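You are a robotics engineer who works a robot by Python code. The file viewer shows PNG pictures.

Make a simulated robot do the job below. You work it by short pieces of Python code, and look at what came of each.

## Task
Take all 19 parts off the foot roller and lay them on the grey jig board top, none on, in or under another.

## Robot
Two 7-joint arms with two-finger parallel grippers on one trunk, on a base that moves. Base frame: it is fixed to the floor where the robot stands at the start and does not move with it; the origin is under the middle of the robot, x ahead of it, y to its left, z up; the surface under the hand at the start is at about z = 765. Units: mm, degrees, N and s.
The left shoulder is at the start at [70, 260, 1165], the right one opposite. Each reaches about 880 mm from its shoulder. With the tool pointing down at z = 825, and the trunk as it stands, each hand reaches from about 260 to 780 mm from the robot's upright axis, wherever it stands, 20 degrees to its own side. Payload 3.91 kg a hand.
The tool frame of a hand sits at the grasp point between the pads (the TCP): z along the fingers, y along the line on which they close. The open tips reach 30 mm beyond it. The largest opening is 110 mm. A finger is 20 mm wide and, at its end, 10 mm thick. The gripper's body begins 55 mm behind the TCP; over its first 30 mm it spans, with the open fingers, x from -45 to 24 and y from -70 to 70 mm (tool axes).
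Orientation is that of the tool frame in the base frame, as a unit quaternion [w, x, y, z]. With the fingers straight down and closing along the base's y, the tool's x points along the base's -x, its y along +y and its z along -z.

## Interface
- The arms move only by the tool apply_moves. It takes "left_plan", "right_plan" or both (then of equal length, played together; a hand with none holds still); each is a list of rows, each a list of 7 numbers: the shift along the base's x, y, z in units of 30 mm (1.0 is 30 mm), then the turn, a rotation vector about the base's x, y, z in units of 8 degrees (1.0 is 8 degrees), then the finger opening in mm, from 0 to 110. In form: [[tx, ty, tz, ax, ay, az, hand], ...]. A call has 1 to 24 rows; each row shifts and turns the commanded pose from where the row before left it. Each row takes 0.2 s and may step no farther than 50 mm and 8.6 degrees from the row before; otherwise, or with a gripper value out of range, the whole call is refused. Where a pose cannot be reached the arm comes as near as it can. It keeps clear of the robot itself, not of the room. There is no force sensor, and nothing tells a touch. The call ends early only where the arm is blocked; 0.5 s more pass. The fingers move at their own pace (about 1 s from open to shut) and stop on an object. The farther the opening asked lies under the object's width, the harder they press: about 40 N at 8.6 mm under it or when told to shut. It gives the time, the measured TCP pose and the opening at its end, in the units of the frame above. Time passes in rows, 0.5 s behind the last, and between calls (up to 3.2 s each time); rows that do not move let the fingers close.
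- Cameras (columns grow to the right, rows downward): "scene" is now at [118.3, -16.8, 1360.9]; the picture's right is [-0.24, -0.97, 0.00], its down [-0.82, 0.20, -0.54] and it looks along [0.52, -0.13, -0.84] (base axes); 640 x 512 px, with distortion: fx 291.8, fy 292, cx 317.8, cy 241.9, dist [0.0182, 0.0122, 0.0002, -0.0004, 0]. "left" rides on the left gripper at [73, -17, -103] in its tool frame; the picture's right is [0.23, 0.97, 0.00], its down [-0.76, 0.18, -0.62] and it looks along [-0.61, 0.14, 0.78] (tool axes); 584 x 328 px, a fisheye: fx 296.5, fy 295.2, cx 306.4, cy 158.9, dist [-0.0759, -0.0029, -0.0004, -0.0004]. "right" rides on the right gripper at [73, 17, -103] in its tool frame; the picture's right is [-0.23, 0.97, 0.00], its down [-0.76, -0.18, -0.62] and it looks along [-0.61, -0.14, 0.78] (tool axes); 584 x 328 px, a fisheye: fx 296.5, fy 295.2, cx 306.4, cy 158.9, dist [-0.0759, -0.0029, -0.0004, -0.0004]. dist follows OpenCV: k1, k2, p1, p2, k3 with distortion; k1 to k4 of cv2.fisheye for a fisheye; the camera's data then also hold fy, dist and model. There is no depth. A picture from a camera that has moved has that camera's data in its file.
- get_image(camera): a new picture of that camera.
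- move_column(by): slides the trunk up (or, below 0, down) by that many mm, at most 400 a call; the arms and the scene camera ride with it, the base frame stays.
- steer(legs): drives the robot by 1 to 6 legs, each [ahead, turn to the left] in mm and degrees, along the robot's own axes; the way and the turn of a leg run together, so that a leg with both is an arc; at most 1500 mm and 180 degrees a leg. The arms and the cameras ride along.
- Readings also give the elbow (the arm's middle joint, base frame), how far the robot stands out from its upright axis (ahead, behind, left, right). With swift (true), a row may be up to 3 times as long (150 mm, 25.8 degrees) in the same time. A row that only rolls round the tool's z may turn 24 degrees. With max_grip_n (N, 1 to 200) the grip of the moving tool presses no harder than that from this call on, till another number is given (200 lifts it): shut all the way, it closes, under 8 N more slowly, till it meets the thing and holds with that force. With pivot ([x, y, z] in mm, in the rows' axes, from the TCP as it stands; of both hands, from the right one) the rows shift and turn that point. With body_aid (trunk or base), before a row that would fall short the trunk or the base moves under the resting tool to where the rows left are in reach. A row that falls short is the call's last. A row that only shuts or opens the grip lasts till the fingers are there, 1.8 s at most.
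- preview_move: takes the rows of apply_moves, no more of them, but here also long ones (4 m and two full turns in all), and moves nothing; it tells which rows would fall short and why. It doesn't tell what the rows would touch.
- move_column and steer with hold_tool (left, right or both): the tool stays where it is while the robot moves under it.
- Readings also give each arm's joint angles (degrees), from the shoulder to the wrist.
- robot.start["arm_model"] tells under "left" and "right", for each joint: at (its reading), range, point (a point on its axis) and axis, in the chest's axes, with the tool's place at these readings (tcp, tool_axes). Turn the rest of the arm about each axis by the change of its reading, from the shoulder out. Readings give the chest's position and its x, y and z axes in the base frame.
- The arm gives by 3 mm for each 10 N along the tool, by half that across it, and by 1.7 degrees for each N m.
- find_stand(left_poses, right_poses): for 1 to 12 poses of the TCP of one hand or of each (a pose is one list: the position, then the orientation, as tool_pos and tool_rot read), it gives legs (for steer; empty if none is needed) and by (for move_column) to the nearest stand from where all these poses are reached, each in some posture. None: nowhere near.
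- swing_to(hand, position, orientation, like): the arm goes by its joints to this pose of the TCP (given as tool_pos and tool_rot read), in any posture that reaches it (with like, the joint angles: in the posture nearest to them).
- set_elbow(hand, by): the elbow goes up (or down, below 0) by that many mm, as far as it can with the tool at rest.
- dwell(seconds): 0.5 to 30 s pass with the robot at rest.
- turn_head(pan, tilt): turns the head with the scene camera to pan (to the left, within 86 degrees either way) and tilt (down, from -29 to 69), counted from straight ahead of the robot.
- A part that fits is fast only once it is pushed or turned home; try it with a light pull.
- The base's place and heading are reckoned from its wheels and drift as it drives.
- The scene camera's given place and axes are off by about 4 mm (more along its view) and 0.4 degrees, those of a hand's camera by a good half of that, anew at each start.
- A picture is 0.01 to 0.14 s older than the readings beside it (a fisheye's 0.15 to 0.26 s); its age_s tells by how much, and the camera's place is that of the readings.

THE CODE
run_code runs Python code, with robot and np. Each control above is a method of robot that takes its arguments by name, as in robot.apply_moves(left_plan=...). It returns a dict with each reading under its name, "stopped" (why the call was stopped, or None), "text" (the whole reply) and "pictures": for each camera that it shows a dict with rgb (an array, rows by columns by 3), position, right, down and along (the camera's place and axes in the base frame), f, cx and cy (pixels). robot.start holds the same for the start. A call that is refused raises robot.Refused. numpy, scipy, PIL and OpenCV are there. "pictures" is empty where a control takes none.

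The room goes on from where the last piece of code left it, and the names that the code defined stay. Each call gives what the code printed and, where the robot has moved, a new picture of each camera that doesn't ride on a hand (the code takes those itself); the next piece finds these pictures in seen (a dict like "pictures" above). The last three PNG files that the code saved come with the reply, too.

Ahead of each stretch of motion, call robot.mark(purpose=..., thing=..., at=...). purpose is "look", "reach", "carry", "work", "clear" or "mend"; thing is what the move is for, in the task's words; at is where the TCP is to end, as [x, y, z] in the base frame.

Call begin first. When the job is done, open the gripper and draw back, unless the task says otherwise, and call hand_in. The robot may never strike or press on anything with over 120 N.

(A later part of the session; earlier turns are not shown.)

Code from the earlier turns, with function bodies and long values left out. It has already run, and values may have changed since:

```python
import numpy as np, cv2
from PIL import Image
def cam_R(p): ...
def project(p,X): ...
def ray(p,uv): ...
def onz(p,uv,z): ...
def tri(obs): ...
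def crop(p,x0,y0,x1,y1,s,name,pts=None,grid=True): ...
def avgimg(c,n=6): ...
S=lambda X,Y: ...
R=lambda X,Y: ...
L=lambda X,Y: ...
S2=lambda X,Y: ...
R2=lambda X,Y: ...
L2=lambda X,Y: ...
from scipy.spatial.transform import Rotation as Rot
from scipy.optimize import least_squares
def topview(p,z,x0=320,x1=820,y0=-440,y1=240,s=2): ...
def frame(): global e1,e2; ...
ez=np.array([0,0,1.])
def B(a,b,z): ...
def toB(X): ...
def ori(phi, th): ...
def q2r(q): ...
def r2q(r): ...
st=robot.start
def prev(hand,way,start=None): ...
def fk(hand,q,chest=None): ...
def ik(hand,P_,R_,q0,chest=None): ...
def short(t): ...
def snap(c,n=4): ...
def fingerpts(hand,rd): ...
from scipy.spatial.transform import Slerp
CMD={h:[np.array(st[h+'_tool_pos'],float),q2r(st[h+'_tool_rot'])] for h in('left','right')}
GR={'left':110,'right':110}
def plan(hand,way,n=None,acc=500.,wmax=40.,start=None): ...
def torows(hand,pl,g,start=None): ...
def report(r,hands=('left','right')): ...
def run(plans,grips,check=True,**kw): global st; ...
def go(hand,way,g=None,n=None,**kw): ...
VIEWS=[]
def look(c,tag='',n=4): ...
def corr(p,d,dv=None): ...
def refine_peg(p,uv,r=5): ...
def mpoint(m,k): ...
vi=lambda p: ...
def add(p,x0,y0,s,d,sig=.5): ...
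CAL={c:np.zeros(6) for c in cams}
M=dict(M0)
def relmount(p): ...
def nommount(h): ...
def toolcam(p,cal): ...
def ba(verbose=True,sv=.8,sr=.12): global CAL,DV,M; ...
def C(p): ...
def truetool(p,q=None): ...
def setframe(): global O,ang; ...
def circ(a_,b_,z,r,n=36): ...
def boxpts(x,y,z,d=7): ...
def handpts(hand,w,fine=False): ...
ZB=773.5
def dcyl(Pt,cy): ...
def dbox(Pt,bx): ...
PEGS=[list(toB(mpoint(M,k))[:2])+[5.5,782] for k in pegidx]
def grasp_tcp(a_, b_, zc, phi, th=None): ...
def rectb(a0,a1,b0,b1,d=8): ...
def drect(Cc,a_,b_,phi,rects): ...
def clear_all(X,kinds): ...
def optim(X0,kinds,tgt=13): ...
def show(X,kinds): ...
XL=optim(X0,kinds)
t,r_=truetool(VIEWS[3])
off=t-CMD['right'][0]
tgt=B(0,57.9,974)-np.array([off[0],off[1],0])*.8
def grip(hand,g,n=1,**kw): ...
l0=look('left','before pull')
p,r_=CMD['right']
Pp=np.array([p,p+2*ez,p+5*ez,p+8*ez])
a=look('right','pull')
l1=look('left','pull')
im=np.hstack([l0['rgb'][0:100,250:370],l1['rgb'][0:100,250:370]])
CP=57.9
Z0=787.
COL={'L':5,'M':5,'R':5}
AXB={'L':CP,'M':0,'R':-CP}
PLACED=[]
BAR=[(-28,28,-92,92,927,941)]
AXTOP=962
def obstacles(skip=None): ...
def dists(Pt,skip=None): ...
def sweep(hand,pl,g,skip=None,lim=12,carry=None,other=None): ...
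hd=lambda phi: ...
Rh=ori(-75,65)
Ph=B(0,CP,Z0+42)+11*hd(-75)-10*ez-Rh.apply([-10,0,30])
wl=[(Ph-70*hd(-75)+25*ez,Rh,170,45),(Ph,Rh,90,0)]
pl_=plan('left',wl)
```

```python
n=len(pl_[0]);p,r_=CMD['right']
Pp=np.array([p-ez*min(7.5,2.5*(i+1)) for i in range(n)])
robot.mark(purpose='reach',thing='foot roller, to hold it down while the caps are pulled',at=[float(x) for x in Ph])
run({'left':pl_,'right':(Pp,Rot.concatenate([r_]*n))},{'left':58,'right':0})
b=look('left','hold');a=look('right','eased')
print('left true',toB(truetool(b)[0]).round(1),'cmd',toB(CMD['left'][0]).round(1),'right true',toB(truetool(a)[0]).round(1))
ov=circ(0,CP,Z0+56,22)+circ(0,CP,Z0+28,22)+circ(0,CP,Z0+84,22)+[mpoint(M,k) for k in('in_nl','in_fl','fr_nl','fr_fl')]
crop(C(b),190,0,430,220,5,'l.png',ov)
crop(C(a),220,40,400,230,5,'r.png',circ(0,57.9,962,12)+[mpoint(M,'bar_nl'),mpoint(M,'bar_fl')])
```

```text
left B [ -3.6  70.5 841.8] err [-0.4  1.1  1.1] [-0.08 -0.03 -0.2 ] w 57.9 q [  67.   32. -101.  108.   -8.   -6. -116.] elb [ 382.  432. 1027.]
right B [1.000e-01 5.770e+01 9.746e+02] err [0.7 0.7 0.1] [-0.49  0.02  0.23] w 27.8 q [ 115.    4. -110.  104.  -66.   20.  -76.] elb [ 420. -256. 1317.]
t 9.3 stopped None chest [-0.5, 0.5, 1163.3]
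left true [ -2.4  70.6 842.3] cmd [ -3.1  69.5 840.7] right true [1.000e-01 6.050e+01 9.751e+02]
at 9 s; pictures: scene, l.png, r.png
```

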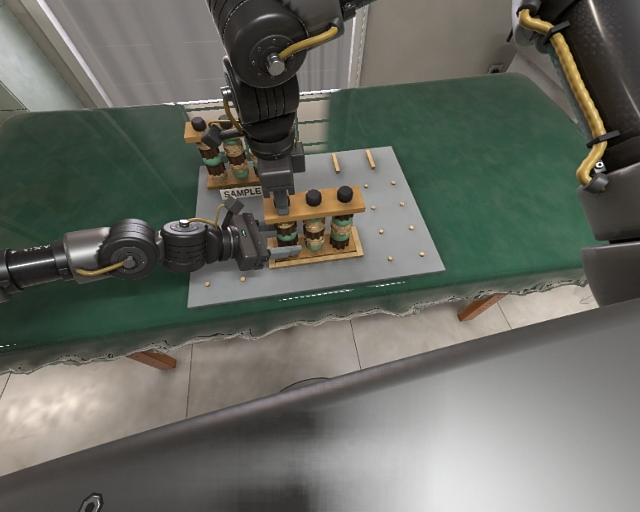

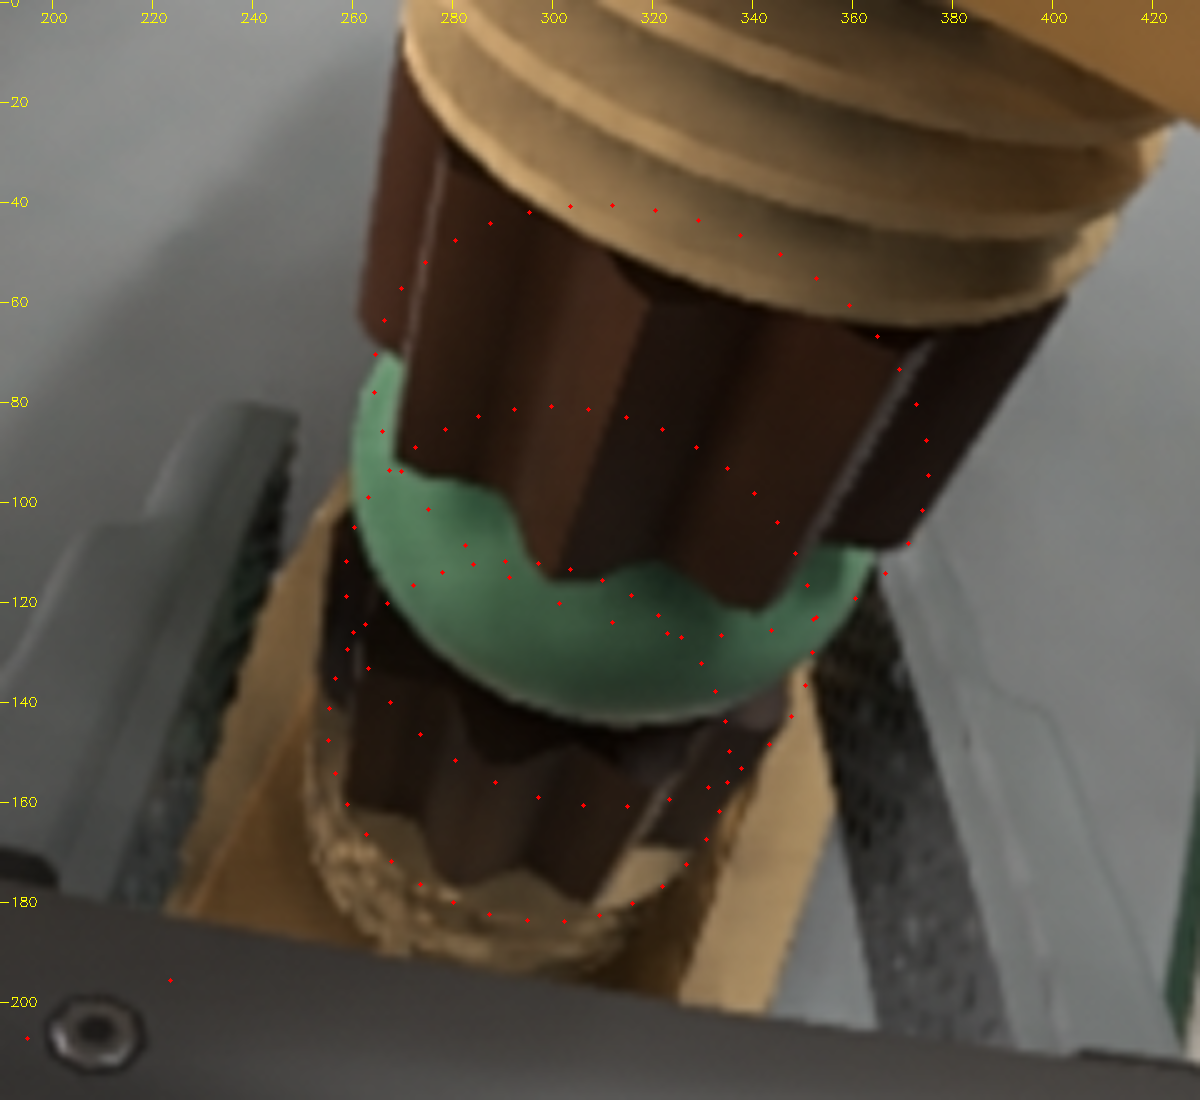

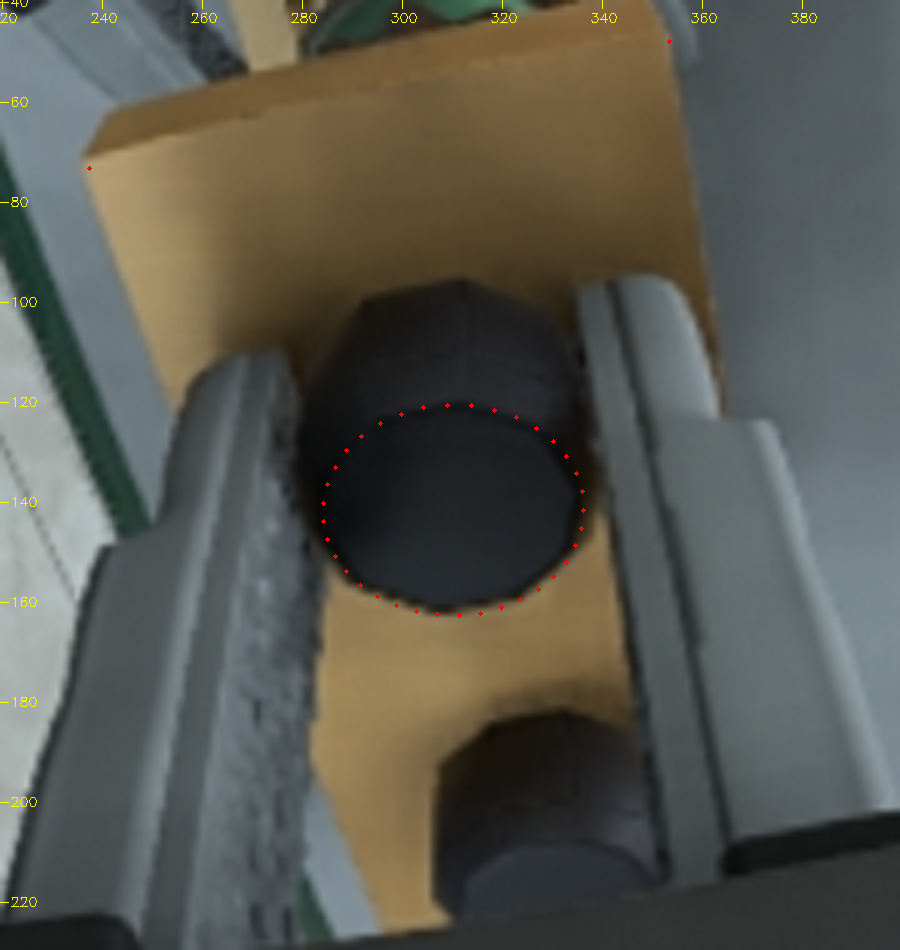

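```python
robot.mark(purpose='work',thing='foot roller: hold it down',at=[float(x) for x in CMD['left'][0]-4*ez])
p,r_=CMD['left']
run({'left':(np.array([p,p-2*ez,p-4*ez]),Rot.concatenate([r_]*3))},{'left':0},max_grip_n=45)
p,r_=CMD['right']
robot.mark(purpose='work',thing='left cap: pull it off its axle',at=[float(x) for x in p+12*ez])
run({'right':(np.array([p+z*ez for z in(3,6,9,12)]),Rot.concatenate([r_]*4))},{'right':0},max_grip_n=40)
report(st)
b=look('left','hold2');a=look('right','pull2')
print('left true',toB(truetool(b)[0]).round(1),'right true',toB(truetool(a)[0]).round(1))
crop(C(b),190,0,430,220,4,'l.png',ov)
crop(C(a),220,20,400,230,5,'r.png',circ(0,57.9,962,12)+[mpoint(M,'bar_nl'),mpoint(M,'bar_fl')])
```

```text
left B [ -3.7  71.5 840.7] err [-0.4  2.1  4. ] [-0.31  0.04 -0.06] w 44.7 q [  66.   32. -101.  108.   -8.   -6. -116.] elb [ 378.  435. 1025.]
t 10.5 stopped None chest [-0.8, 0.9, 1163.4]
right B [-5.000e-01  5.560e+01  9.765e+02] err [  0.   -1.4 -10. ] [-0.16  0.01  0.23] w 27.8 q [ 115.    5. -110.  104.  -66.   20.  -76.] elb [ 419. -262. 1317.]
t 11.8 stopped None chest [1.2, -0.1, 1163.0]
left B [ -3.6  71.  844.1] err [-0.3  1.6  7.4] [-0.55 -0.09 -0.09] w 44.7 q [  67.   32. -101.  109.   -8.   -6. -116.] elb [ 376.  436. 1028.]
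right B [-5.000e-01  5.560e+01  9.765e+02] err [  0.   -1.4 -10. ] [-0.16  0.01  0.23] w 27.8 q [ 115.    5. -110.  104.  -66.   20.  -76.] elb [ 419. -262. 1317.]
t 11.8 stopped None chest [1.2, -0.1, 1163.0]
left true [ -2.4  68.9 843.9] right true [2.000e-01 5.630e+01 9.777e+02]
at 12 s; pictures: scene, l.png, r.png
```

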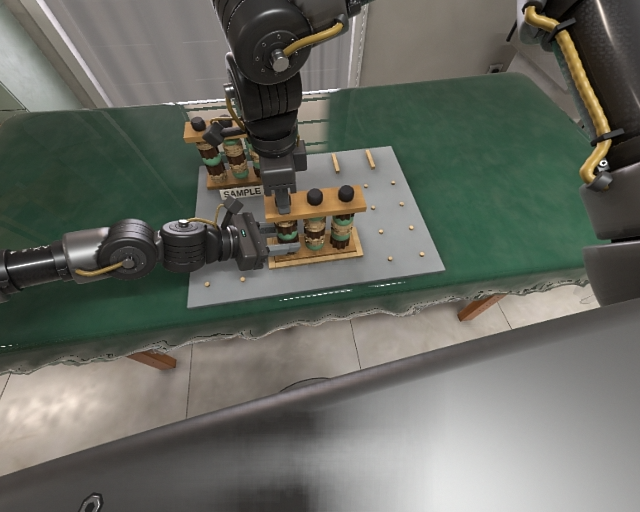

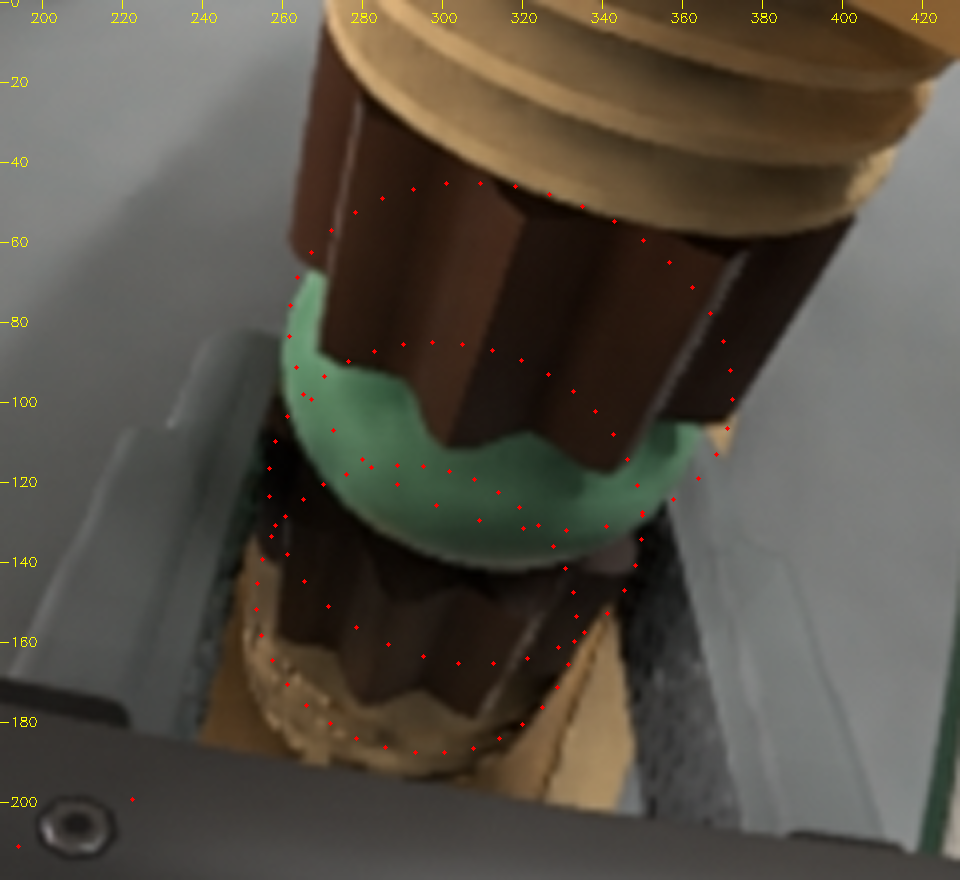

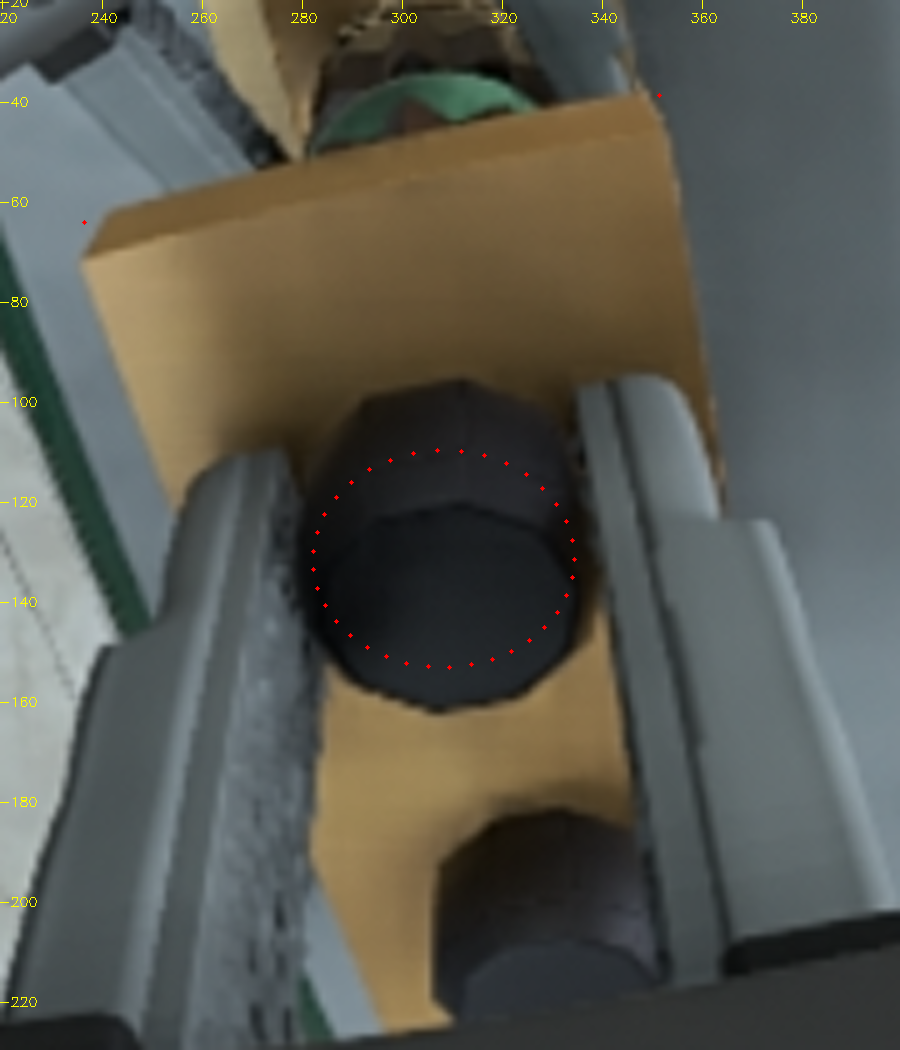

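```python
p,r_=CMD['right']
robot.mark(purpose='work',thing='left cap: twist it loose',at=[float(x) for x in p-8*ez])
Pp=np.array([p-z*ez for z in(4,8,8,8,8,8)]);Rr=Rot.concatenate([ori(90+d,0) for d in(0,1,5,10,15,20)])
run({'right':(Pp,Rr)},{'right':0},max_grip_n=40)
report(st,['left'])
b=look('left','hold3');a=look('right','twist')
t,r_=truetool(a);print('left true',toB(truetool(b)[0]).round(1),'right true',toB(t).round(1),(r_*CMD['right'][1].inv()).as_rotvec(degrees=True).round(2))
crop(C(a),220,20,400,230,5,'r.png',circ(0,57.9,962,12)+[mpoint(M,'bar_nl'),mpoint(M,'bar_fl')])
```

```text
right B [ -1.1  56.6 975.2] err [-0.6 -0.3 -3.3] [-0.39 -0.13 -0.04] w 27.8 q [ 117.    4. -113.  104.  -63.   21.  -94.] elb [ 414. -254. 1327.]
t 13.4 stopped None chest [-0.1, -0.2, 1163.7]
left B [ -3.   68.7 841.1] err [-0.  -0.8  4.4] [-0.83 -0.18 -0.04] w 44.7 q [  66.   32. -101.  108.   -7.   -6. -117.] elb [ 378.  433. 1022.]
t 13.4 stopped None chest [-0.1, -0.2, 1163.7]
left true [ -2.5  69.2 842.3] right true [7.000e-01 5.820e+01 9.744e+02] [-0.46 -0.21 -0.09]
at 13 s; pictures: scene, r.png
```

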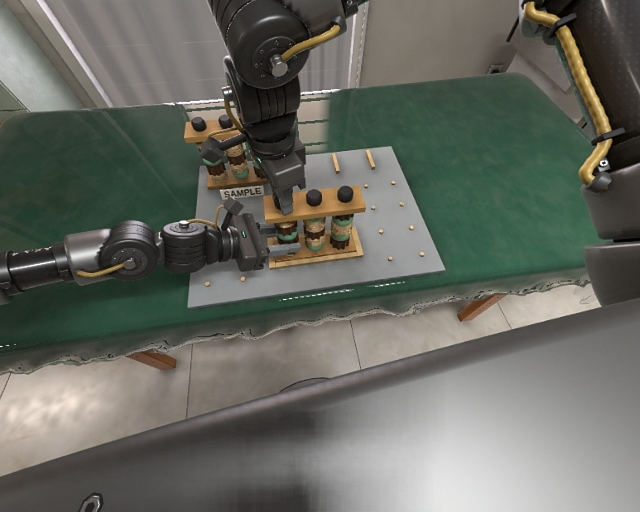

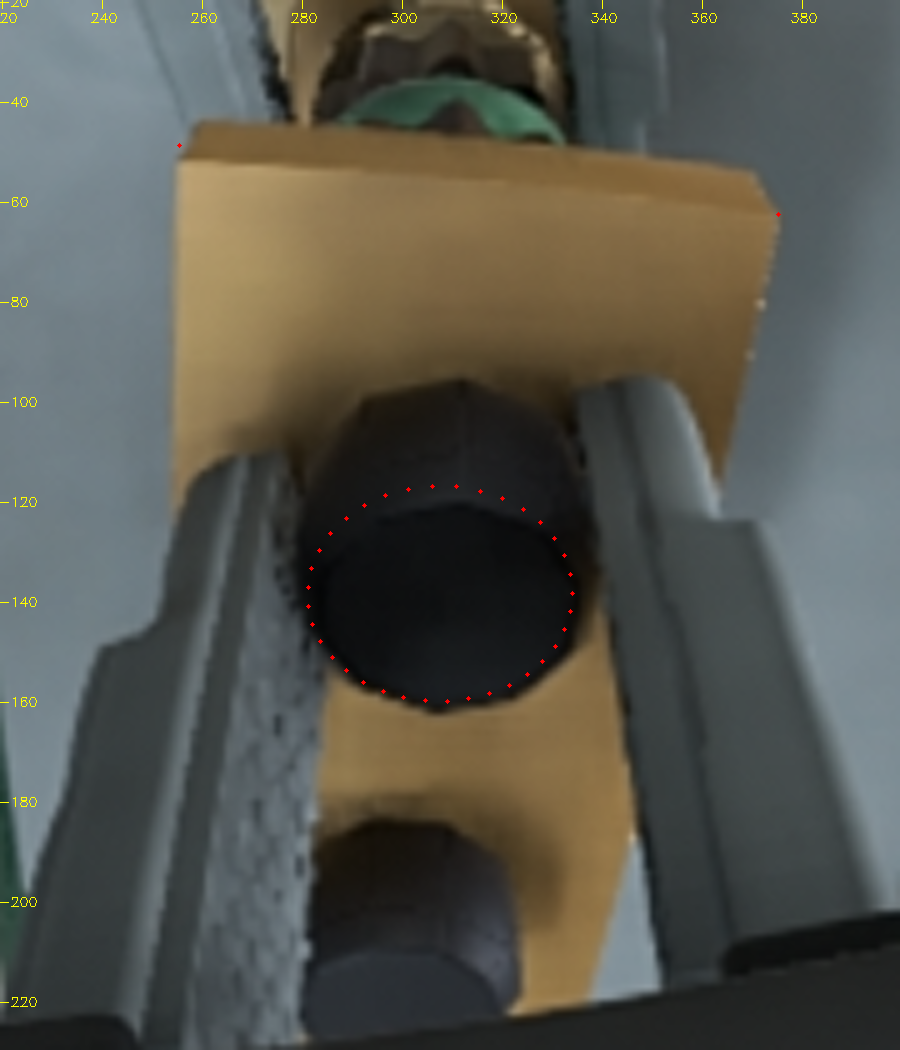

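```python
print(st["right joints allow a turn about the tool's z of"])
p,r_=CMD['right']
hs=[118,130,143,156,169,180]
pl=(np.array([p]*len(hs)),Rot.concatenate([ori(d,0) for d in hs]))
AXTOP=940
sweep('right',pl,28)
rows=torows('right',pl,0);print(robot.preview_move(right_plan=rows)['text'])
run({'right':pl},{'right':0},max_grip_n=40)
report(st,['left']);print(st["right joints allow a turn about the tool's z of"])
b=look('left','hold3');a=look('right','twist')
t,r_=truetool(a);print('left true',toB(truetool(b)[0]).round(1),'right true',toB(t).round(1),(r_*CMD['right'][1].inv()).as_rotvec(degrees=True).round(2))
crop(C(a),190,20,430,230,5,'r.png',circ(0,57.9,962,12)+[mpoint(M,'bar_nl'),mpoint(M,'bar_fl')])
```

```text
[270.0, -80.0]
right 6 rows; near: {('fing', 'axleL'): (11.0, 4), ('fing', 'bar'): (7.5, 0), ('fing', 'otherhand'): (30.6, 4), ('body', 'otherhand'): (38.3, 4)}
every row is in reach
right B [-8.000e-01  5.690e+01  9.751e+02] err [-0.2 -0.  -3.4] [ 0.1  -0.35 -0.1 ] w 27.8 q [ 121.    2. -120.  106.  -55.   22. -162.] elb [ 402. -245. 1349.]
t 15.2 stopped None chest [1.2, 0.5, 1164.3]
left B [ -2.9  68.6 840.8] err [ 0.1 -0.9  4.1] [-0.84 -0.05 -0.13] w 44.7 q [  66.   32. -101.  108.   -7.   -6. -117.] elb [ 377.  434. 1022.]
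t 15.2 stopped None chest [1.2, 0.5, 1164.3]
[340.0, -10.0]
left true [ -2.7  69.2 842. ] right true [8.00e-01 5.85e+01 9.75e+02] [-0.07 -0.56  0.02]
at 15 s; pictures: scene, r.png
```

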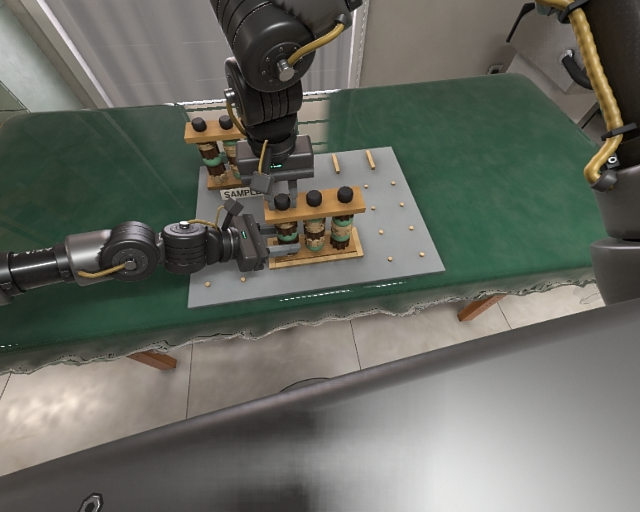

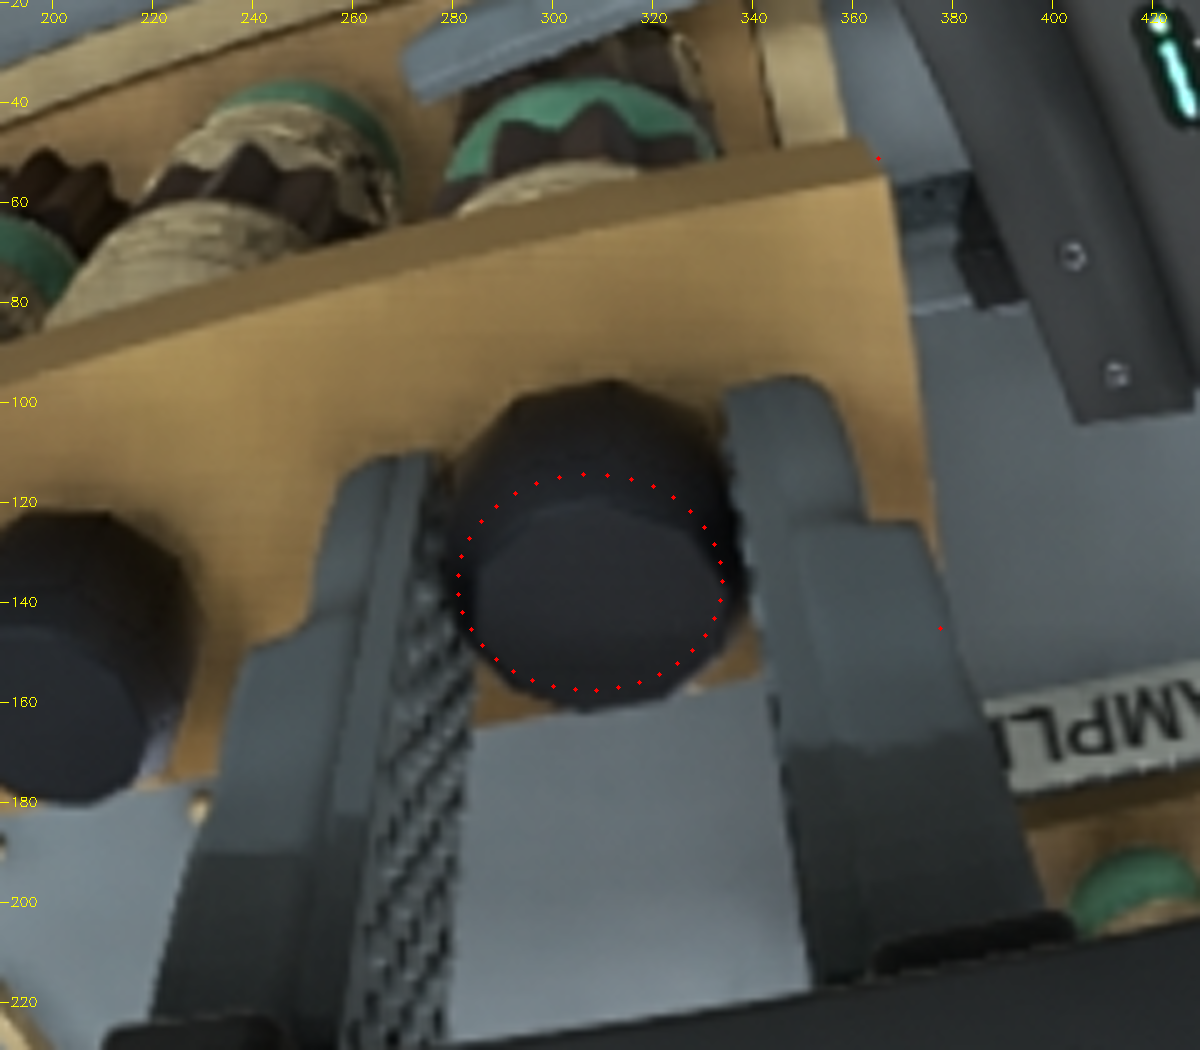

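```python
from scipy.ndimage import map_coordinates, gaussian_filter1d
def edgefind(img,uv,nrm,R=4,mode=None):
    s=np.arange(-R-2,R+2.01,.25);out=[]
    im=img.astype(float)
    pr=np.stack([map_coordinates(im[...,c],[uv[:,1,None]+nrm[:,1,None]*s,uv[:,0,None]+nrm[:,0,None]*s],order=3,mode='nearest') for c in range(3)],-1)
    g=gaussian_filter1d(pr,2.5,axis=1,order=1)*4
    g=np.linalg.norm(g,axis=2) if mode is None else g@np.array(mode)
    g[:,:8]=0;g[:,-8:]=0;i=np.clip(g.argmax(1),1,len(s)-2);k=np.arange(len(uv))
    d=(g[k,i-1]-g[k,i+1])/(2*(g[k,i-1]-2*g[k,i]+g[k,i+1])-1e-9)
    return uv+nrm*(s[i]+np.clip(d,-1,1)*.25)[:,None],g[k,i]
def moved(q,x,c):
    Rm=Rot.from_rotvec(x[3:],degrees=True);o=dict(q);o['position']=Rm.apply(q['position']-c)+c+x[:3]
    o['right'],o['down'],o['along']=Rm.apply(cam_R(q));return o
def handmask(p):
    h=p['cam'];tc=toolcam(p,CAL[h]);w=p['st'][h+'_gripper_width'];m=np.zeros(p['rgb'].shape[:2],np.uint8)
    bxs=[boxpts((-11,11),(w/2-1,w/2+12),(0,31),5)*[1,s,1] for s in(-1,1)]+[boxpts((-11,11),(w/2-1,w/2+19),(-58,8),5)*[1,s,1] for s in(-1,1)]+[boxpts((-20,25),(-70,70),(-85,-54),5)]
    for Q in bxs: cv2.fillConvexPoly(m,cv2.convexHull(project(tc,Q).astype(np.int32)),1)
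    return cv2.dilate(m,np.ones((5,5),np.uint8))
def fitbar(p,name=None):
    q=C(p);c=B(0,CP,941);bw,bl=28.2,92.2
    E=[]
    for s in(-1,1):
        for b_ in np.arange(-88,90,2.): E.append((B(s*bw,b_,941),e2))
    for a_ in np.arange(-25,26,1.5): E.append((B(a_,bl,941),e1))
    X=np.array([e[0] for e in E]);D=np.array([e[1] for e in E]);x=np.zeros(6)
    dark=cv2.dilate((p['rgb'].max(2)<55).astype(np.uint8),np.ones((9,9),np.uint8))|handmask(p)
    for it,R_ in enumerate((6,4,2.5,2)):
        qq=moved(q,x,c);uv=project(qq,X);tn=project(qq,X+D)-uv;tn/=np.linalg.norm(tn,axis=1)[:,None];nr=tn[:,::-1]*[1,-1]
        ok=(uv[:,0]>60)&(uv[:,0]<520)&(uv[:,1]>5)&(uv[:,1]<320)
        ok[ok]&=dark[uv[ok,1].astype(int),uv[ok,0].astype(int)]==0
        pt,g=edgefind(p['rgb'],uv[ok],nr[ok],R_);w=g>4
        f=lambda x:np.r_[((project(moved(q,x,c),X[ok][w])-pt[w])*nr[ok][w]).sum(1)/.3,x[:3]/5,x[3:]/.5]
        s=least_squares(f,x,loss='cauchy');x=s.x
    t,r_=truetool(p,moved(q,x,c));tip=t+r_.apply([0,0,22])
    print(p['tag'],'n',w.sum(),'res',np.median(np.abs(s.fun[:-6])*.3).round(2),'x',x.round(2),'cap point rel. bar',toB(tip).round(2))
    if name: crop(moved(q,x,c),150,0,450,240,4,name,X[ok][w])
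for p in VIEWS:
    if p['cam']=='right' and p['tag'] in('cap1','pull','eased','pull2','twist'): fitbar(p,'f.png')
```

```text
cap1 n 56 res 0.15 x [ 0.45  0.16  0.34 -1.21  0.11  0.54] cap point rel. bar [1.6000e-01 5.8990e+01 9.5212e+02]
pull n 56 res 0.12 x [-0.33 -3.56 -2.97 -0.15 -0.2  -0.03] cap point rel. bar [9.0000e-02 5.4660e+01 9.5157e+02]
eased n 52 res 0.18 x [-0.03 -1.39 -0.9  -0.07 -0.56 -0.14] cap point rel. bar [9.0000e-02 5.8910e+01 9.5223e+02]
pull2 n 37 res 0.15 x [ 0.05 -1.6  -3.96 -0.3  -0.23  0.04] cap point rel. bar [2.0000e-01 5.4730e+01 9.5174e+02]
twist n 43 res 0.13 x [-1.26 -3.42  0.31 -2.12 -0.11 -1.24] cap point rel. bar [-1.7000e-01  5.4890e+01  9.5272e+02]
twist n 126 res 0.09 x [-2.18 -0.25 -0.3  -0.08 -0.   -0.07] cap point rel. bar [ -1.14  58.06 952.73]
at 15 s; pictures: f.png
```

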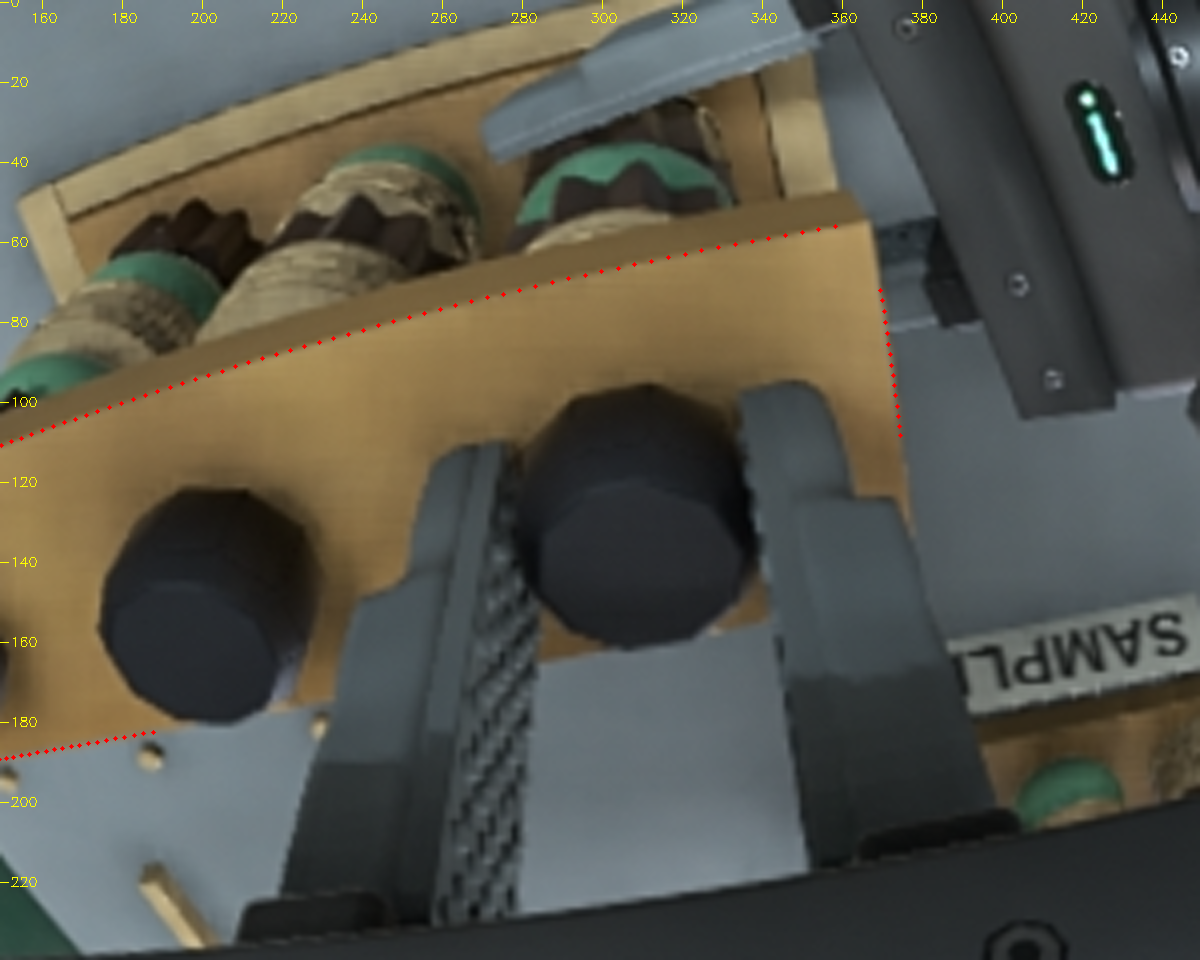

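```python
def capverts(a_,b_,dz,sh,rot=0):
    Rr,rt,zb_,zc_,zt=sh;t=np.radians(15+rot+30*np.arange(12));out=[]
    for r,z in((Rr,zb_),(Rr,zc_),(rt,zt)): out+=[B(a_+r*np.cos(u),b_+r*np.sin(u),z+dz) for u in t]
    return np.array(out)
def hullpoly(uv): return uv[cv2.convexHull(uv.astype(np.float32),returnPoints=False)[:,0]]
def sdpoly(H,pt):
    d=np.roll(H,-1,0)-H;n=d[:,::-1]*[1,-1];n/=np.linalg.norm(n,axis=1)[:,None]
    if ((H.mean(0)-H)*n).sum(1).mean()>0: n=-n
    return ((pt[:,None]-H)*n).sum(2).max(1)
def capedges(p,q,a_,b_,dz,sh,rot=0):
    H=hullpoly(project(q,capverts(a_,b_,dz,sh,rot)));c=H.mean(0);U=[];N=[]
    for i in range(len(H)):
        A,Bq=H[i],H[(i+1)%len(H)];l=np.linalg.norm(Bq-A);n=(Bq-A)[::-1]*[1,-1]/l
        if (A-c)@n<0:n=-n
        for t in np.arange(.5,l,1.5): U.append(A+(Bq-A)*t/l);N.append(n)
    U=np.array(U);N=np.array(N);m=handmask(p);ok=m[U[:,1].astype(int),U[:,0].astype(int)]==0
    pt,g=edgefind(p['rgb'],U[ok],N[ok],3,mode=(.6,.4,0));return pt[g>8]
def fitcaps(p,name,dx=(0,0,0),rot=0):
    q=C(p);q['position']=q['position']+np.array(dx);x=np.array([0,CP,0,0,0,-CP, 14.4,11.8,942.5,958,962.]);x0=x.copy()
    for it in range(3):
        E=[capedges(p,q,x[2*i],x[2*i+1],0,x[6:],rot if i==0 else 0) for i in range(3)]
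        f=lambda x:np.concatenate([sdpoly(hullpoly(project(q,capverts(x[2*i],x[2*i+1],0,x[6:],rot if i==0 else 0))),E[i])/.25 for i in range(3) if len(E[i])]+[(x-x0)/np.r_[[3]*6,.2,.5,1,1,.1]])
        s=least_squares(f,x,loss='cauchy');x=s.x
    print([len(e) for e in E],x.round(2),'res',np.median(np.abs(s.fun))*.25,'L off line',round(x[0]-(2*x[2]-x[4]),2))
    crop(q,90,80,350,220,5,name,np.vstack([onz(q,e,950) for e in E if len(e)]))
fitcaps(a,'f.png',(-1.5,0,0))
```

```text
[69, 92, 96] [  1.59  57.83   1.17  -1.36   1.33 -59.99  15.02  11.82 943.58 956.94
 962.01] res 0.23070628419072614 L off line 0.58
at 15 s; pictures: f.png
```

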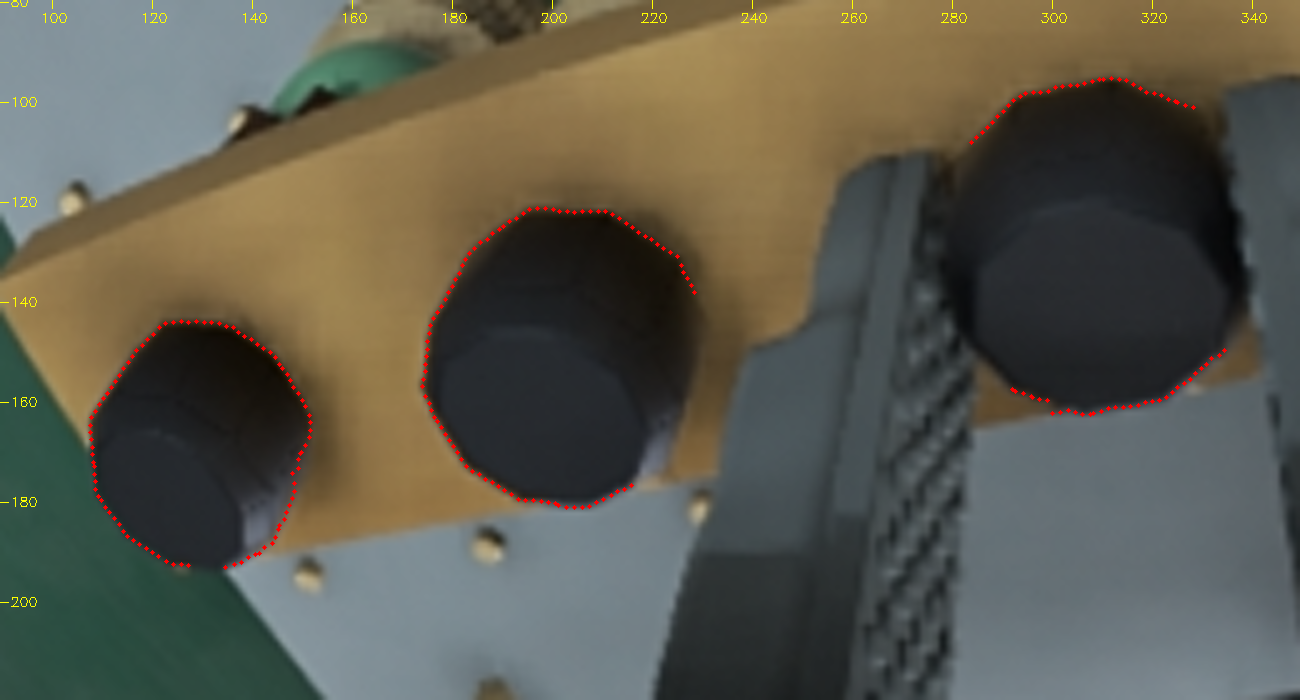

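```python
def rollpl(p,h0,h1,step=23.5,ease=True):
    n=int(np.ceil(abs(h1-h0)/step+(1 if ease else 0)));w=np.ones(n)
    if ease and n>2: w[0]=w[-1]=.5
    hs=h0+(h1-h0)*np.cumsum(w)/w.sum();return [p]*n,list(hs)
def mk(Ps,hs): return (np.array(Ps),Rot.concatenate([ori(h,0) for h in hs]))
a90=a
p=CMD['right'][0].copy();p[2]=974.5
Ps,hs=rollpl(p,180,-150)
pl=mk([p,p]+Ps+[p],[180,180]+hs+[-150]);g=[0,38]+[38]*len(Ps)+[0]
sweep('right',pl,38)
print(robot.preview_move(right_plan=torows('right',pl,g))['text'])
robot.mark(purpose='work',thing='left cap: unscrew it (wind back and grip again)',at=[float(x) for x in p])
run({'right':pl},{'right':g},max_grip_n=30)
a=look('right','regrip');t,r_=truetool(a);print(toB(t).round(1),st["right joints allow a turn about the tool's z of"])
crop(C(a),190,20,430,230,5,'r.png',circ(0,57.9,962,12)+[mpoint(M,'bar_nl'),mpoint(M,'bar_fl')])
```

```text
right 19 rows; near: {('fing', 'bar'): (3.5, 0), ('fing', 'otherhand'): (26.5, 2), ('body', 'otherhand'): (33.8, 16)}
every row is in reach
right B [ -1.6  57.9 975.4] err [-0.9  1.   0.9] [ 0.02 -0.11  0.13] w 28.5 q [ 112.    5. -106.  104.  -71.   18.  163.] elb [ 424. -262. 1302.]
t 20.5 stopped None chest [0.2, -0.3, 1165.2]
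[  0.   58.7 975.4] [10.0, -350.0]
at 21 s; pictures: scene, r.png
```

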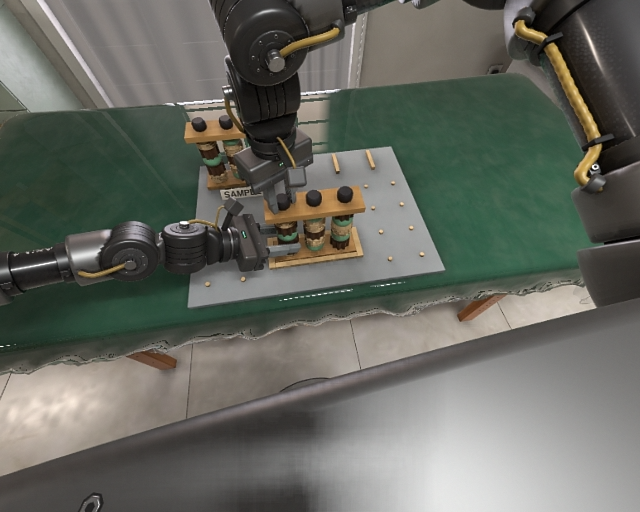

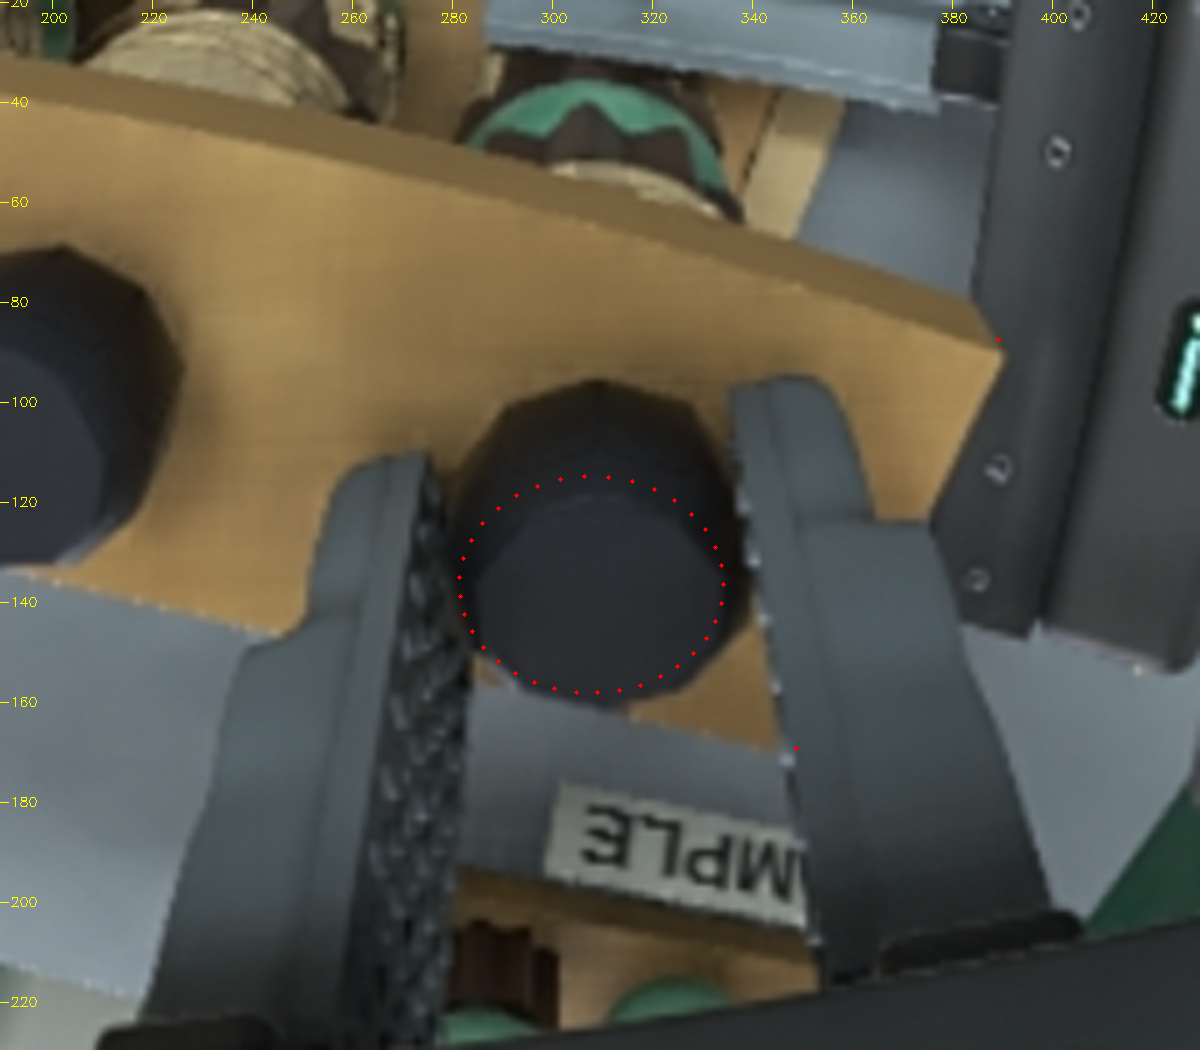

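```python
p=CMD['right'][0].copy();p[2]=979.5
Ps,hs=rollpl(p,-150,180)
pl=mk([p]+Ps,[-150]+hs)
robot.mark(purpose='work',thing='left cap: unscrew it',at=[float(x) for x in p])
run({'right':pl},{'right':0},max_grip_n=30)
report(st,['left'])
a=look('right','stroke1');t,r_=truetool(a);print(toB(t).round(1),st["right joints allow a turn about the tool's z of"])
crop(C(a),190,20,430,230,5,'r.png',circ(0,57.9,962,12)+[mpoint(M,'bar_nl'),mpoint(M,'bar_fl')])
fitbar(a);fitcaps(a,'f.png',(-1.5,0,0))
```

```text
right B [1.000e-01 5.820e+01 9.774e+02] err [ 0.8  1.2 -2.1] [0.01 0.23 0.01] w 27.8 q [ 129.   -3. -132.  106.  -38.   27. -158.] elb [ 375. -216. 1385.]
t 24.3 stopped None chest [0.4, -0.2, 1165.4]
left B [ -3.5  69.1 840.6] err [-0.4 -0.3  3.9] [-0.84 -0.05 -0.13] w 44.7 q [  66.   32. -101.  108.   -7.   -6. -117.] elb [ 375.  431. 1023.]
t 24.3 stopped None chest [0.4, -0.2, 1165.4]
[6.000e-01 5.860e+01 9.774e+02] [340.0, -20.0]
stroke1 n 87 res 0.11 x [ 5.27  0.17 -9.29 -0.07  0.02 -1.83] cap point rel. bar [  5.86  59.26 946.09]
[71, 90, 97] [ 1.6900e+00  5.7980e+01  2.5300e+00 -6.5000e-01  4.3300e+00 -5.8810e+01
  1.4900e+01  1.2170e+01  9.4388e+02  9.5721e+02  9.6201e+02] res 0.23914979386394336 L off line 0.96
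at 24 s; pictures: scene, r.png, f.png
```

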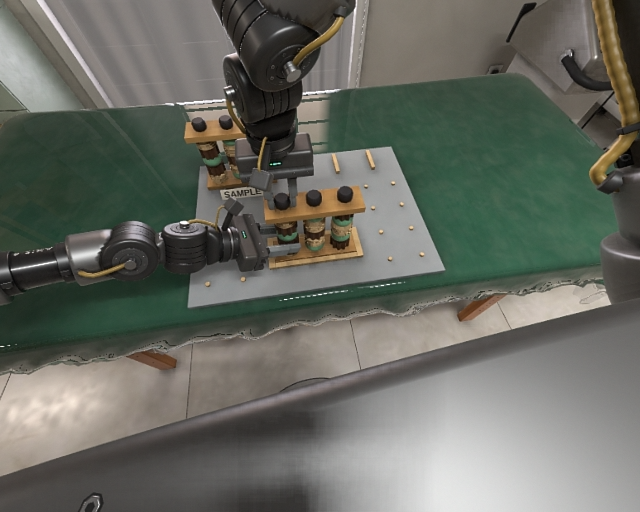

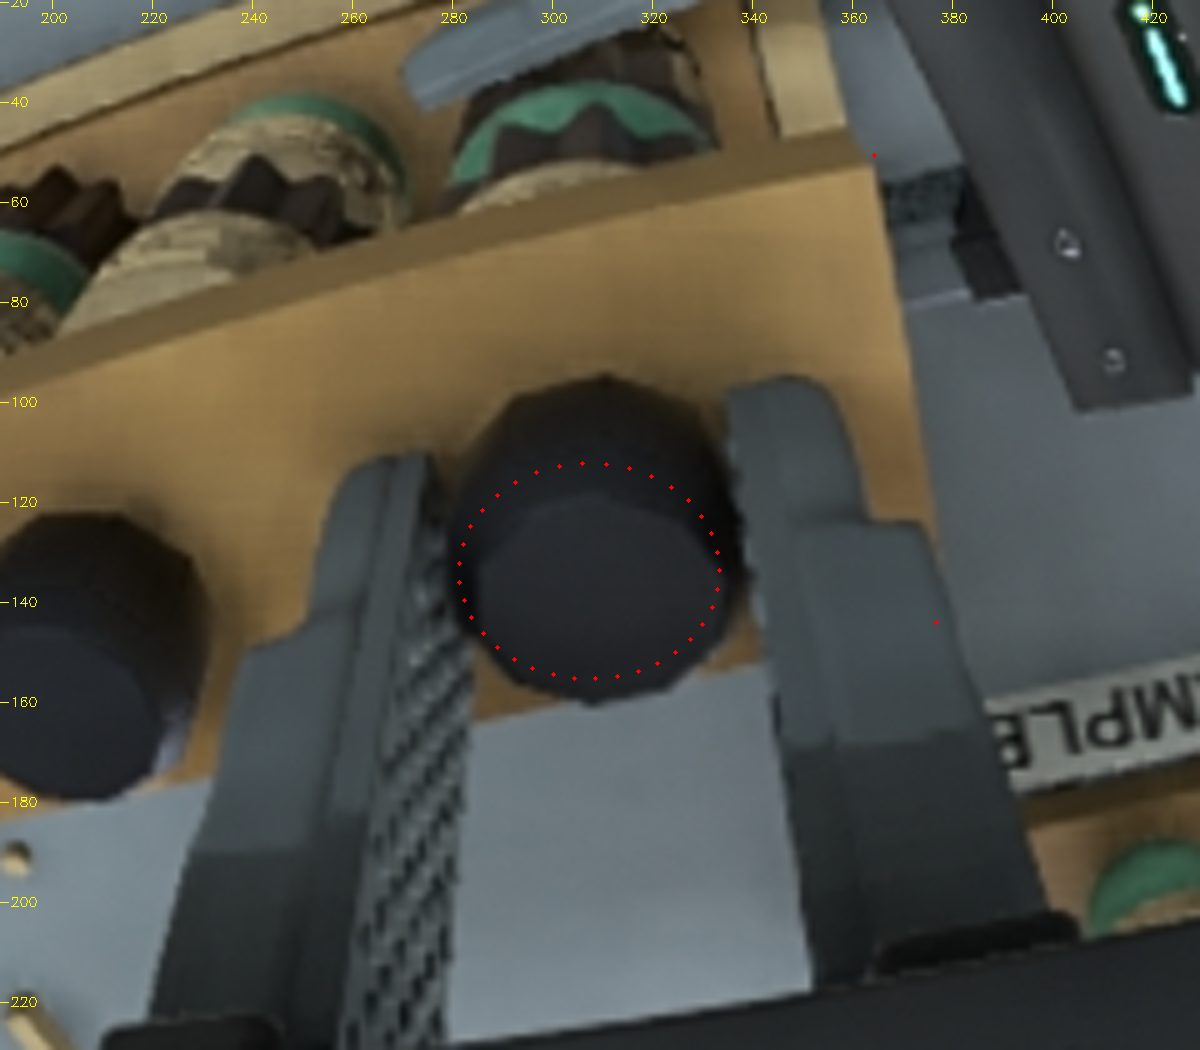

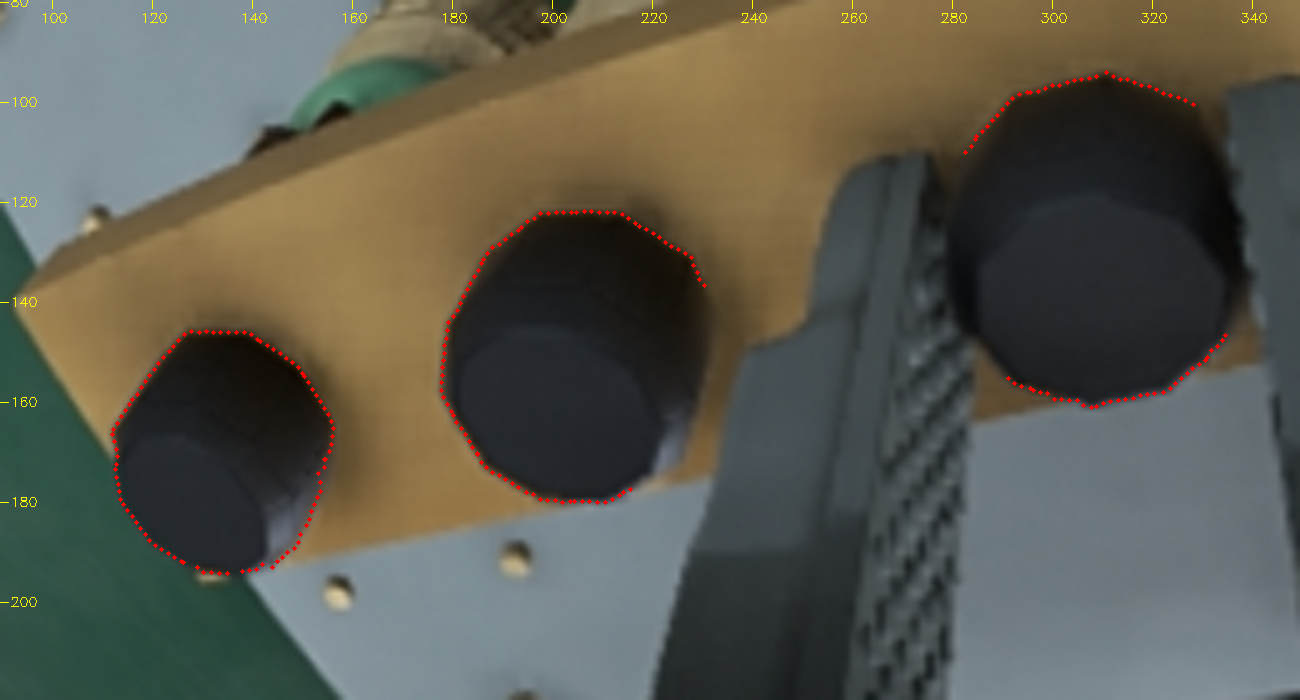

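```python
a2=look('right','stroke1b');print(a2['age_s'],a2['position'],a['position'],np.abs(a2['rgb'].astype(int)-a['rgb']).mean())
t,r_=truetool(a2);print(toB(t).round(1))
fitcaps(a2,'f.png',(-1.5,0,0));fitbar(a2)
im=np.vstack([a90['rgb'][20:220,80:420],a2['rgb'][20:220,80:420]]);Image.fromarray(cv2.resize(im,None,fx=3,fy=3,interpolation=cv2.INTER_CUBIC)).save('r.png')
```

```text
0.179 [ 400.9  -11.6 1080.1] [ 400.9  -11.6 1080.1] 0.4260183483684152
[6.000e-01 5.860e+01 9.774e+02]
[70, 90, 96] [ 1.6600e+00  5.7990e+01  2.4900e+00 -6.4000e-01  4.3300e+00 -5.8790e+01
  1.4870e+01  1.2210e+01  9.4388e+02  9.5725e+02  9.6201e+02] res 0.24483210120297322 L off line 1.0
stroke1b n 87 res 0.11 x [ 5.28  0.17 -9.32 -0.09  0.02 -1.83] cap point rel. bar [  5.87  59.26 946.05]
at 24 s; pictures: f.png, r.png
```

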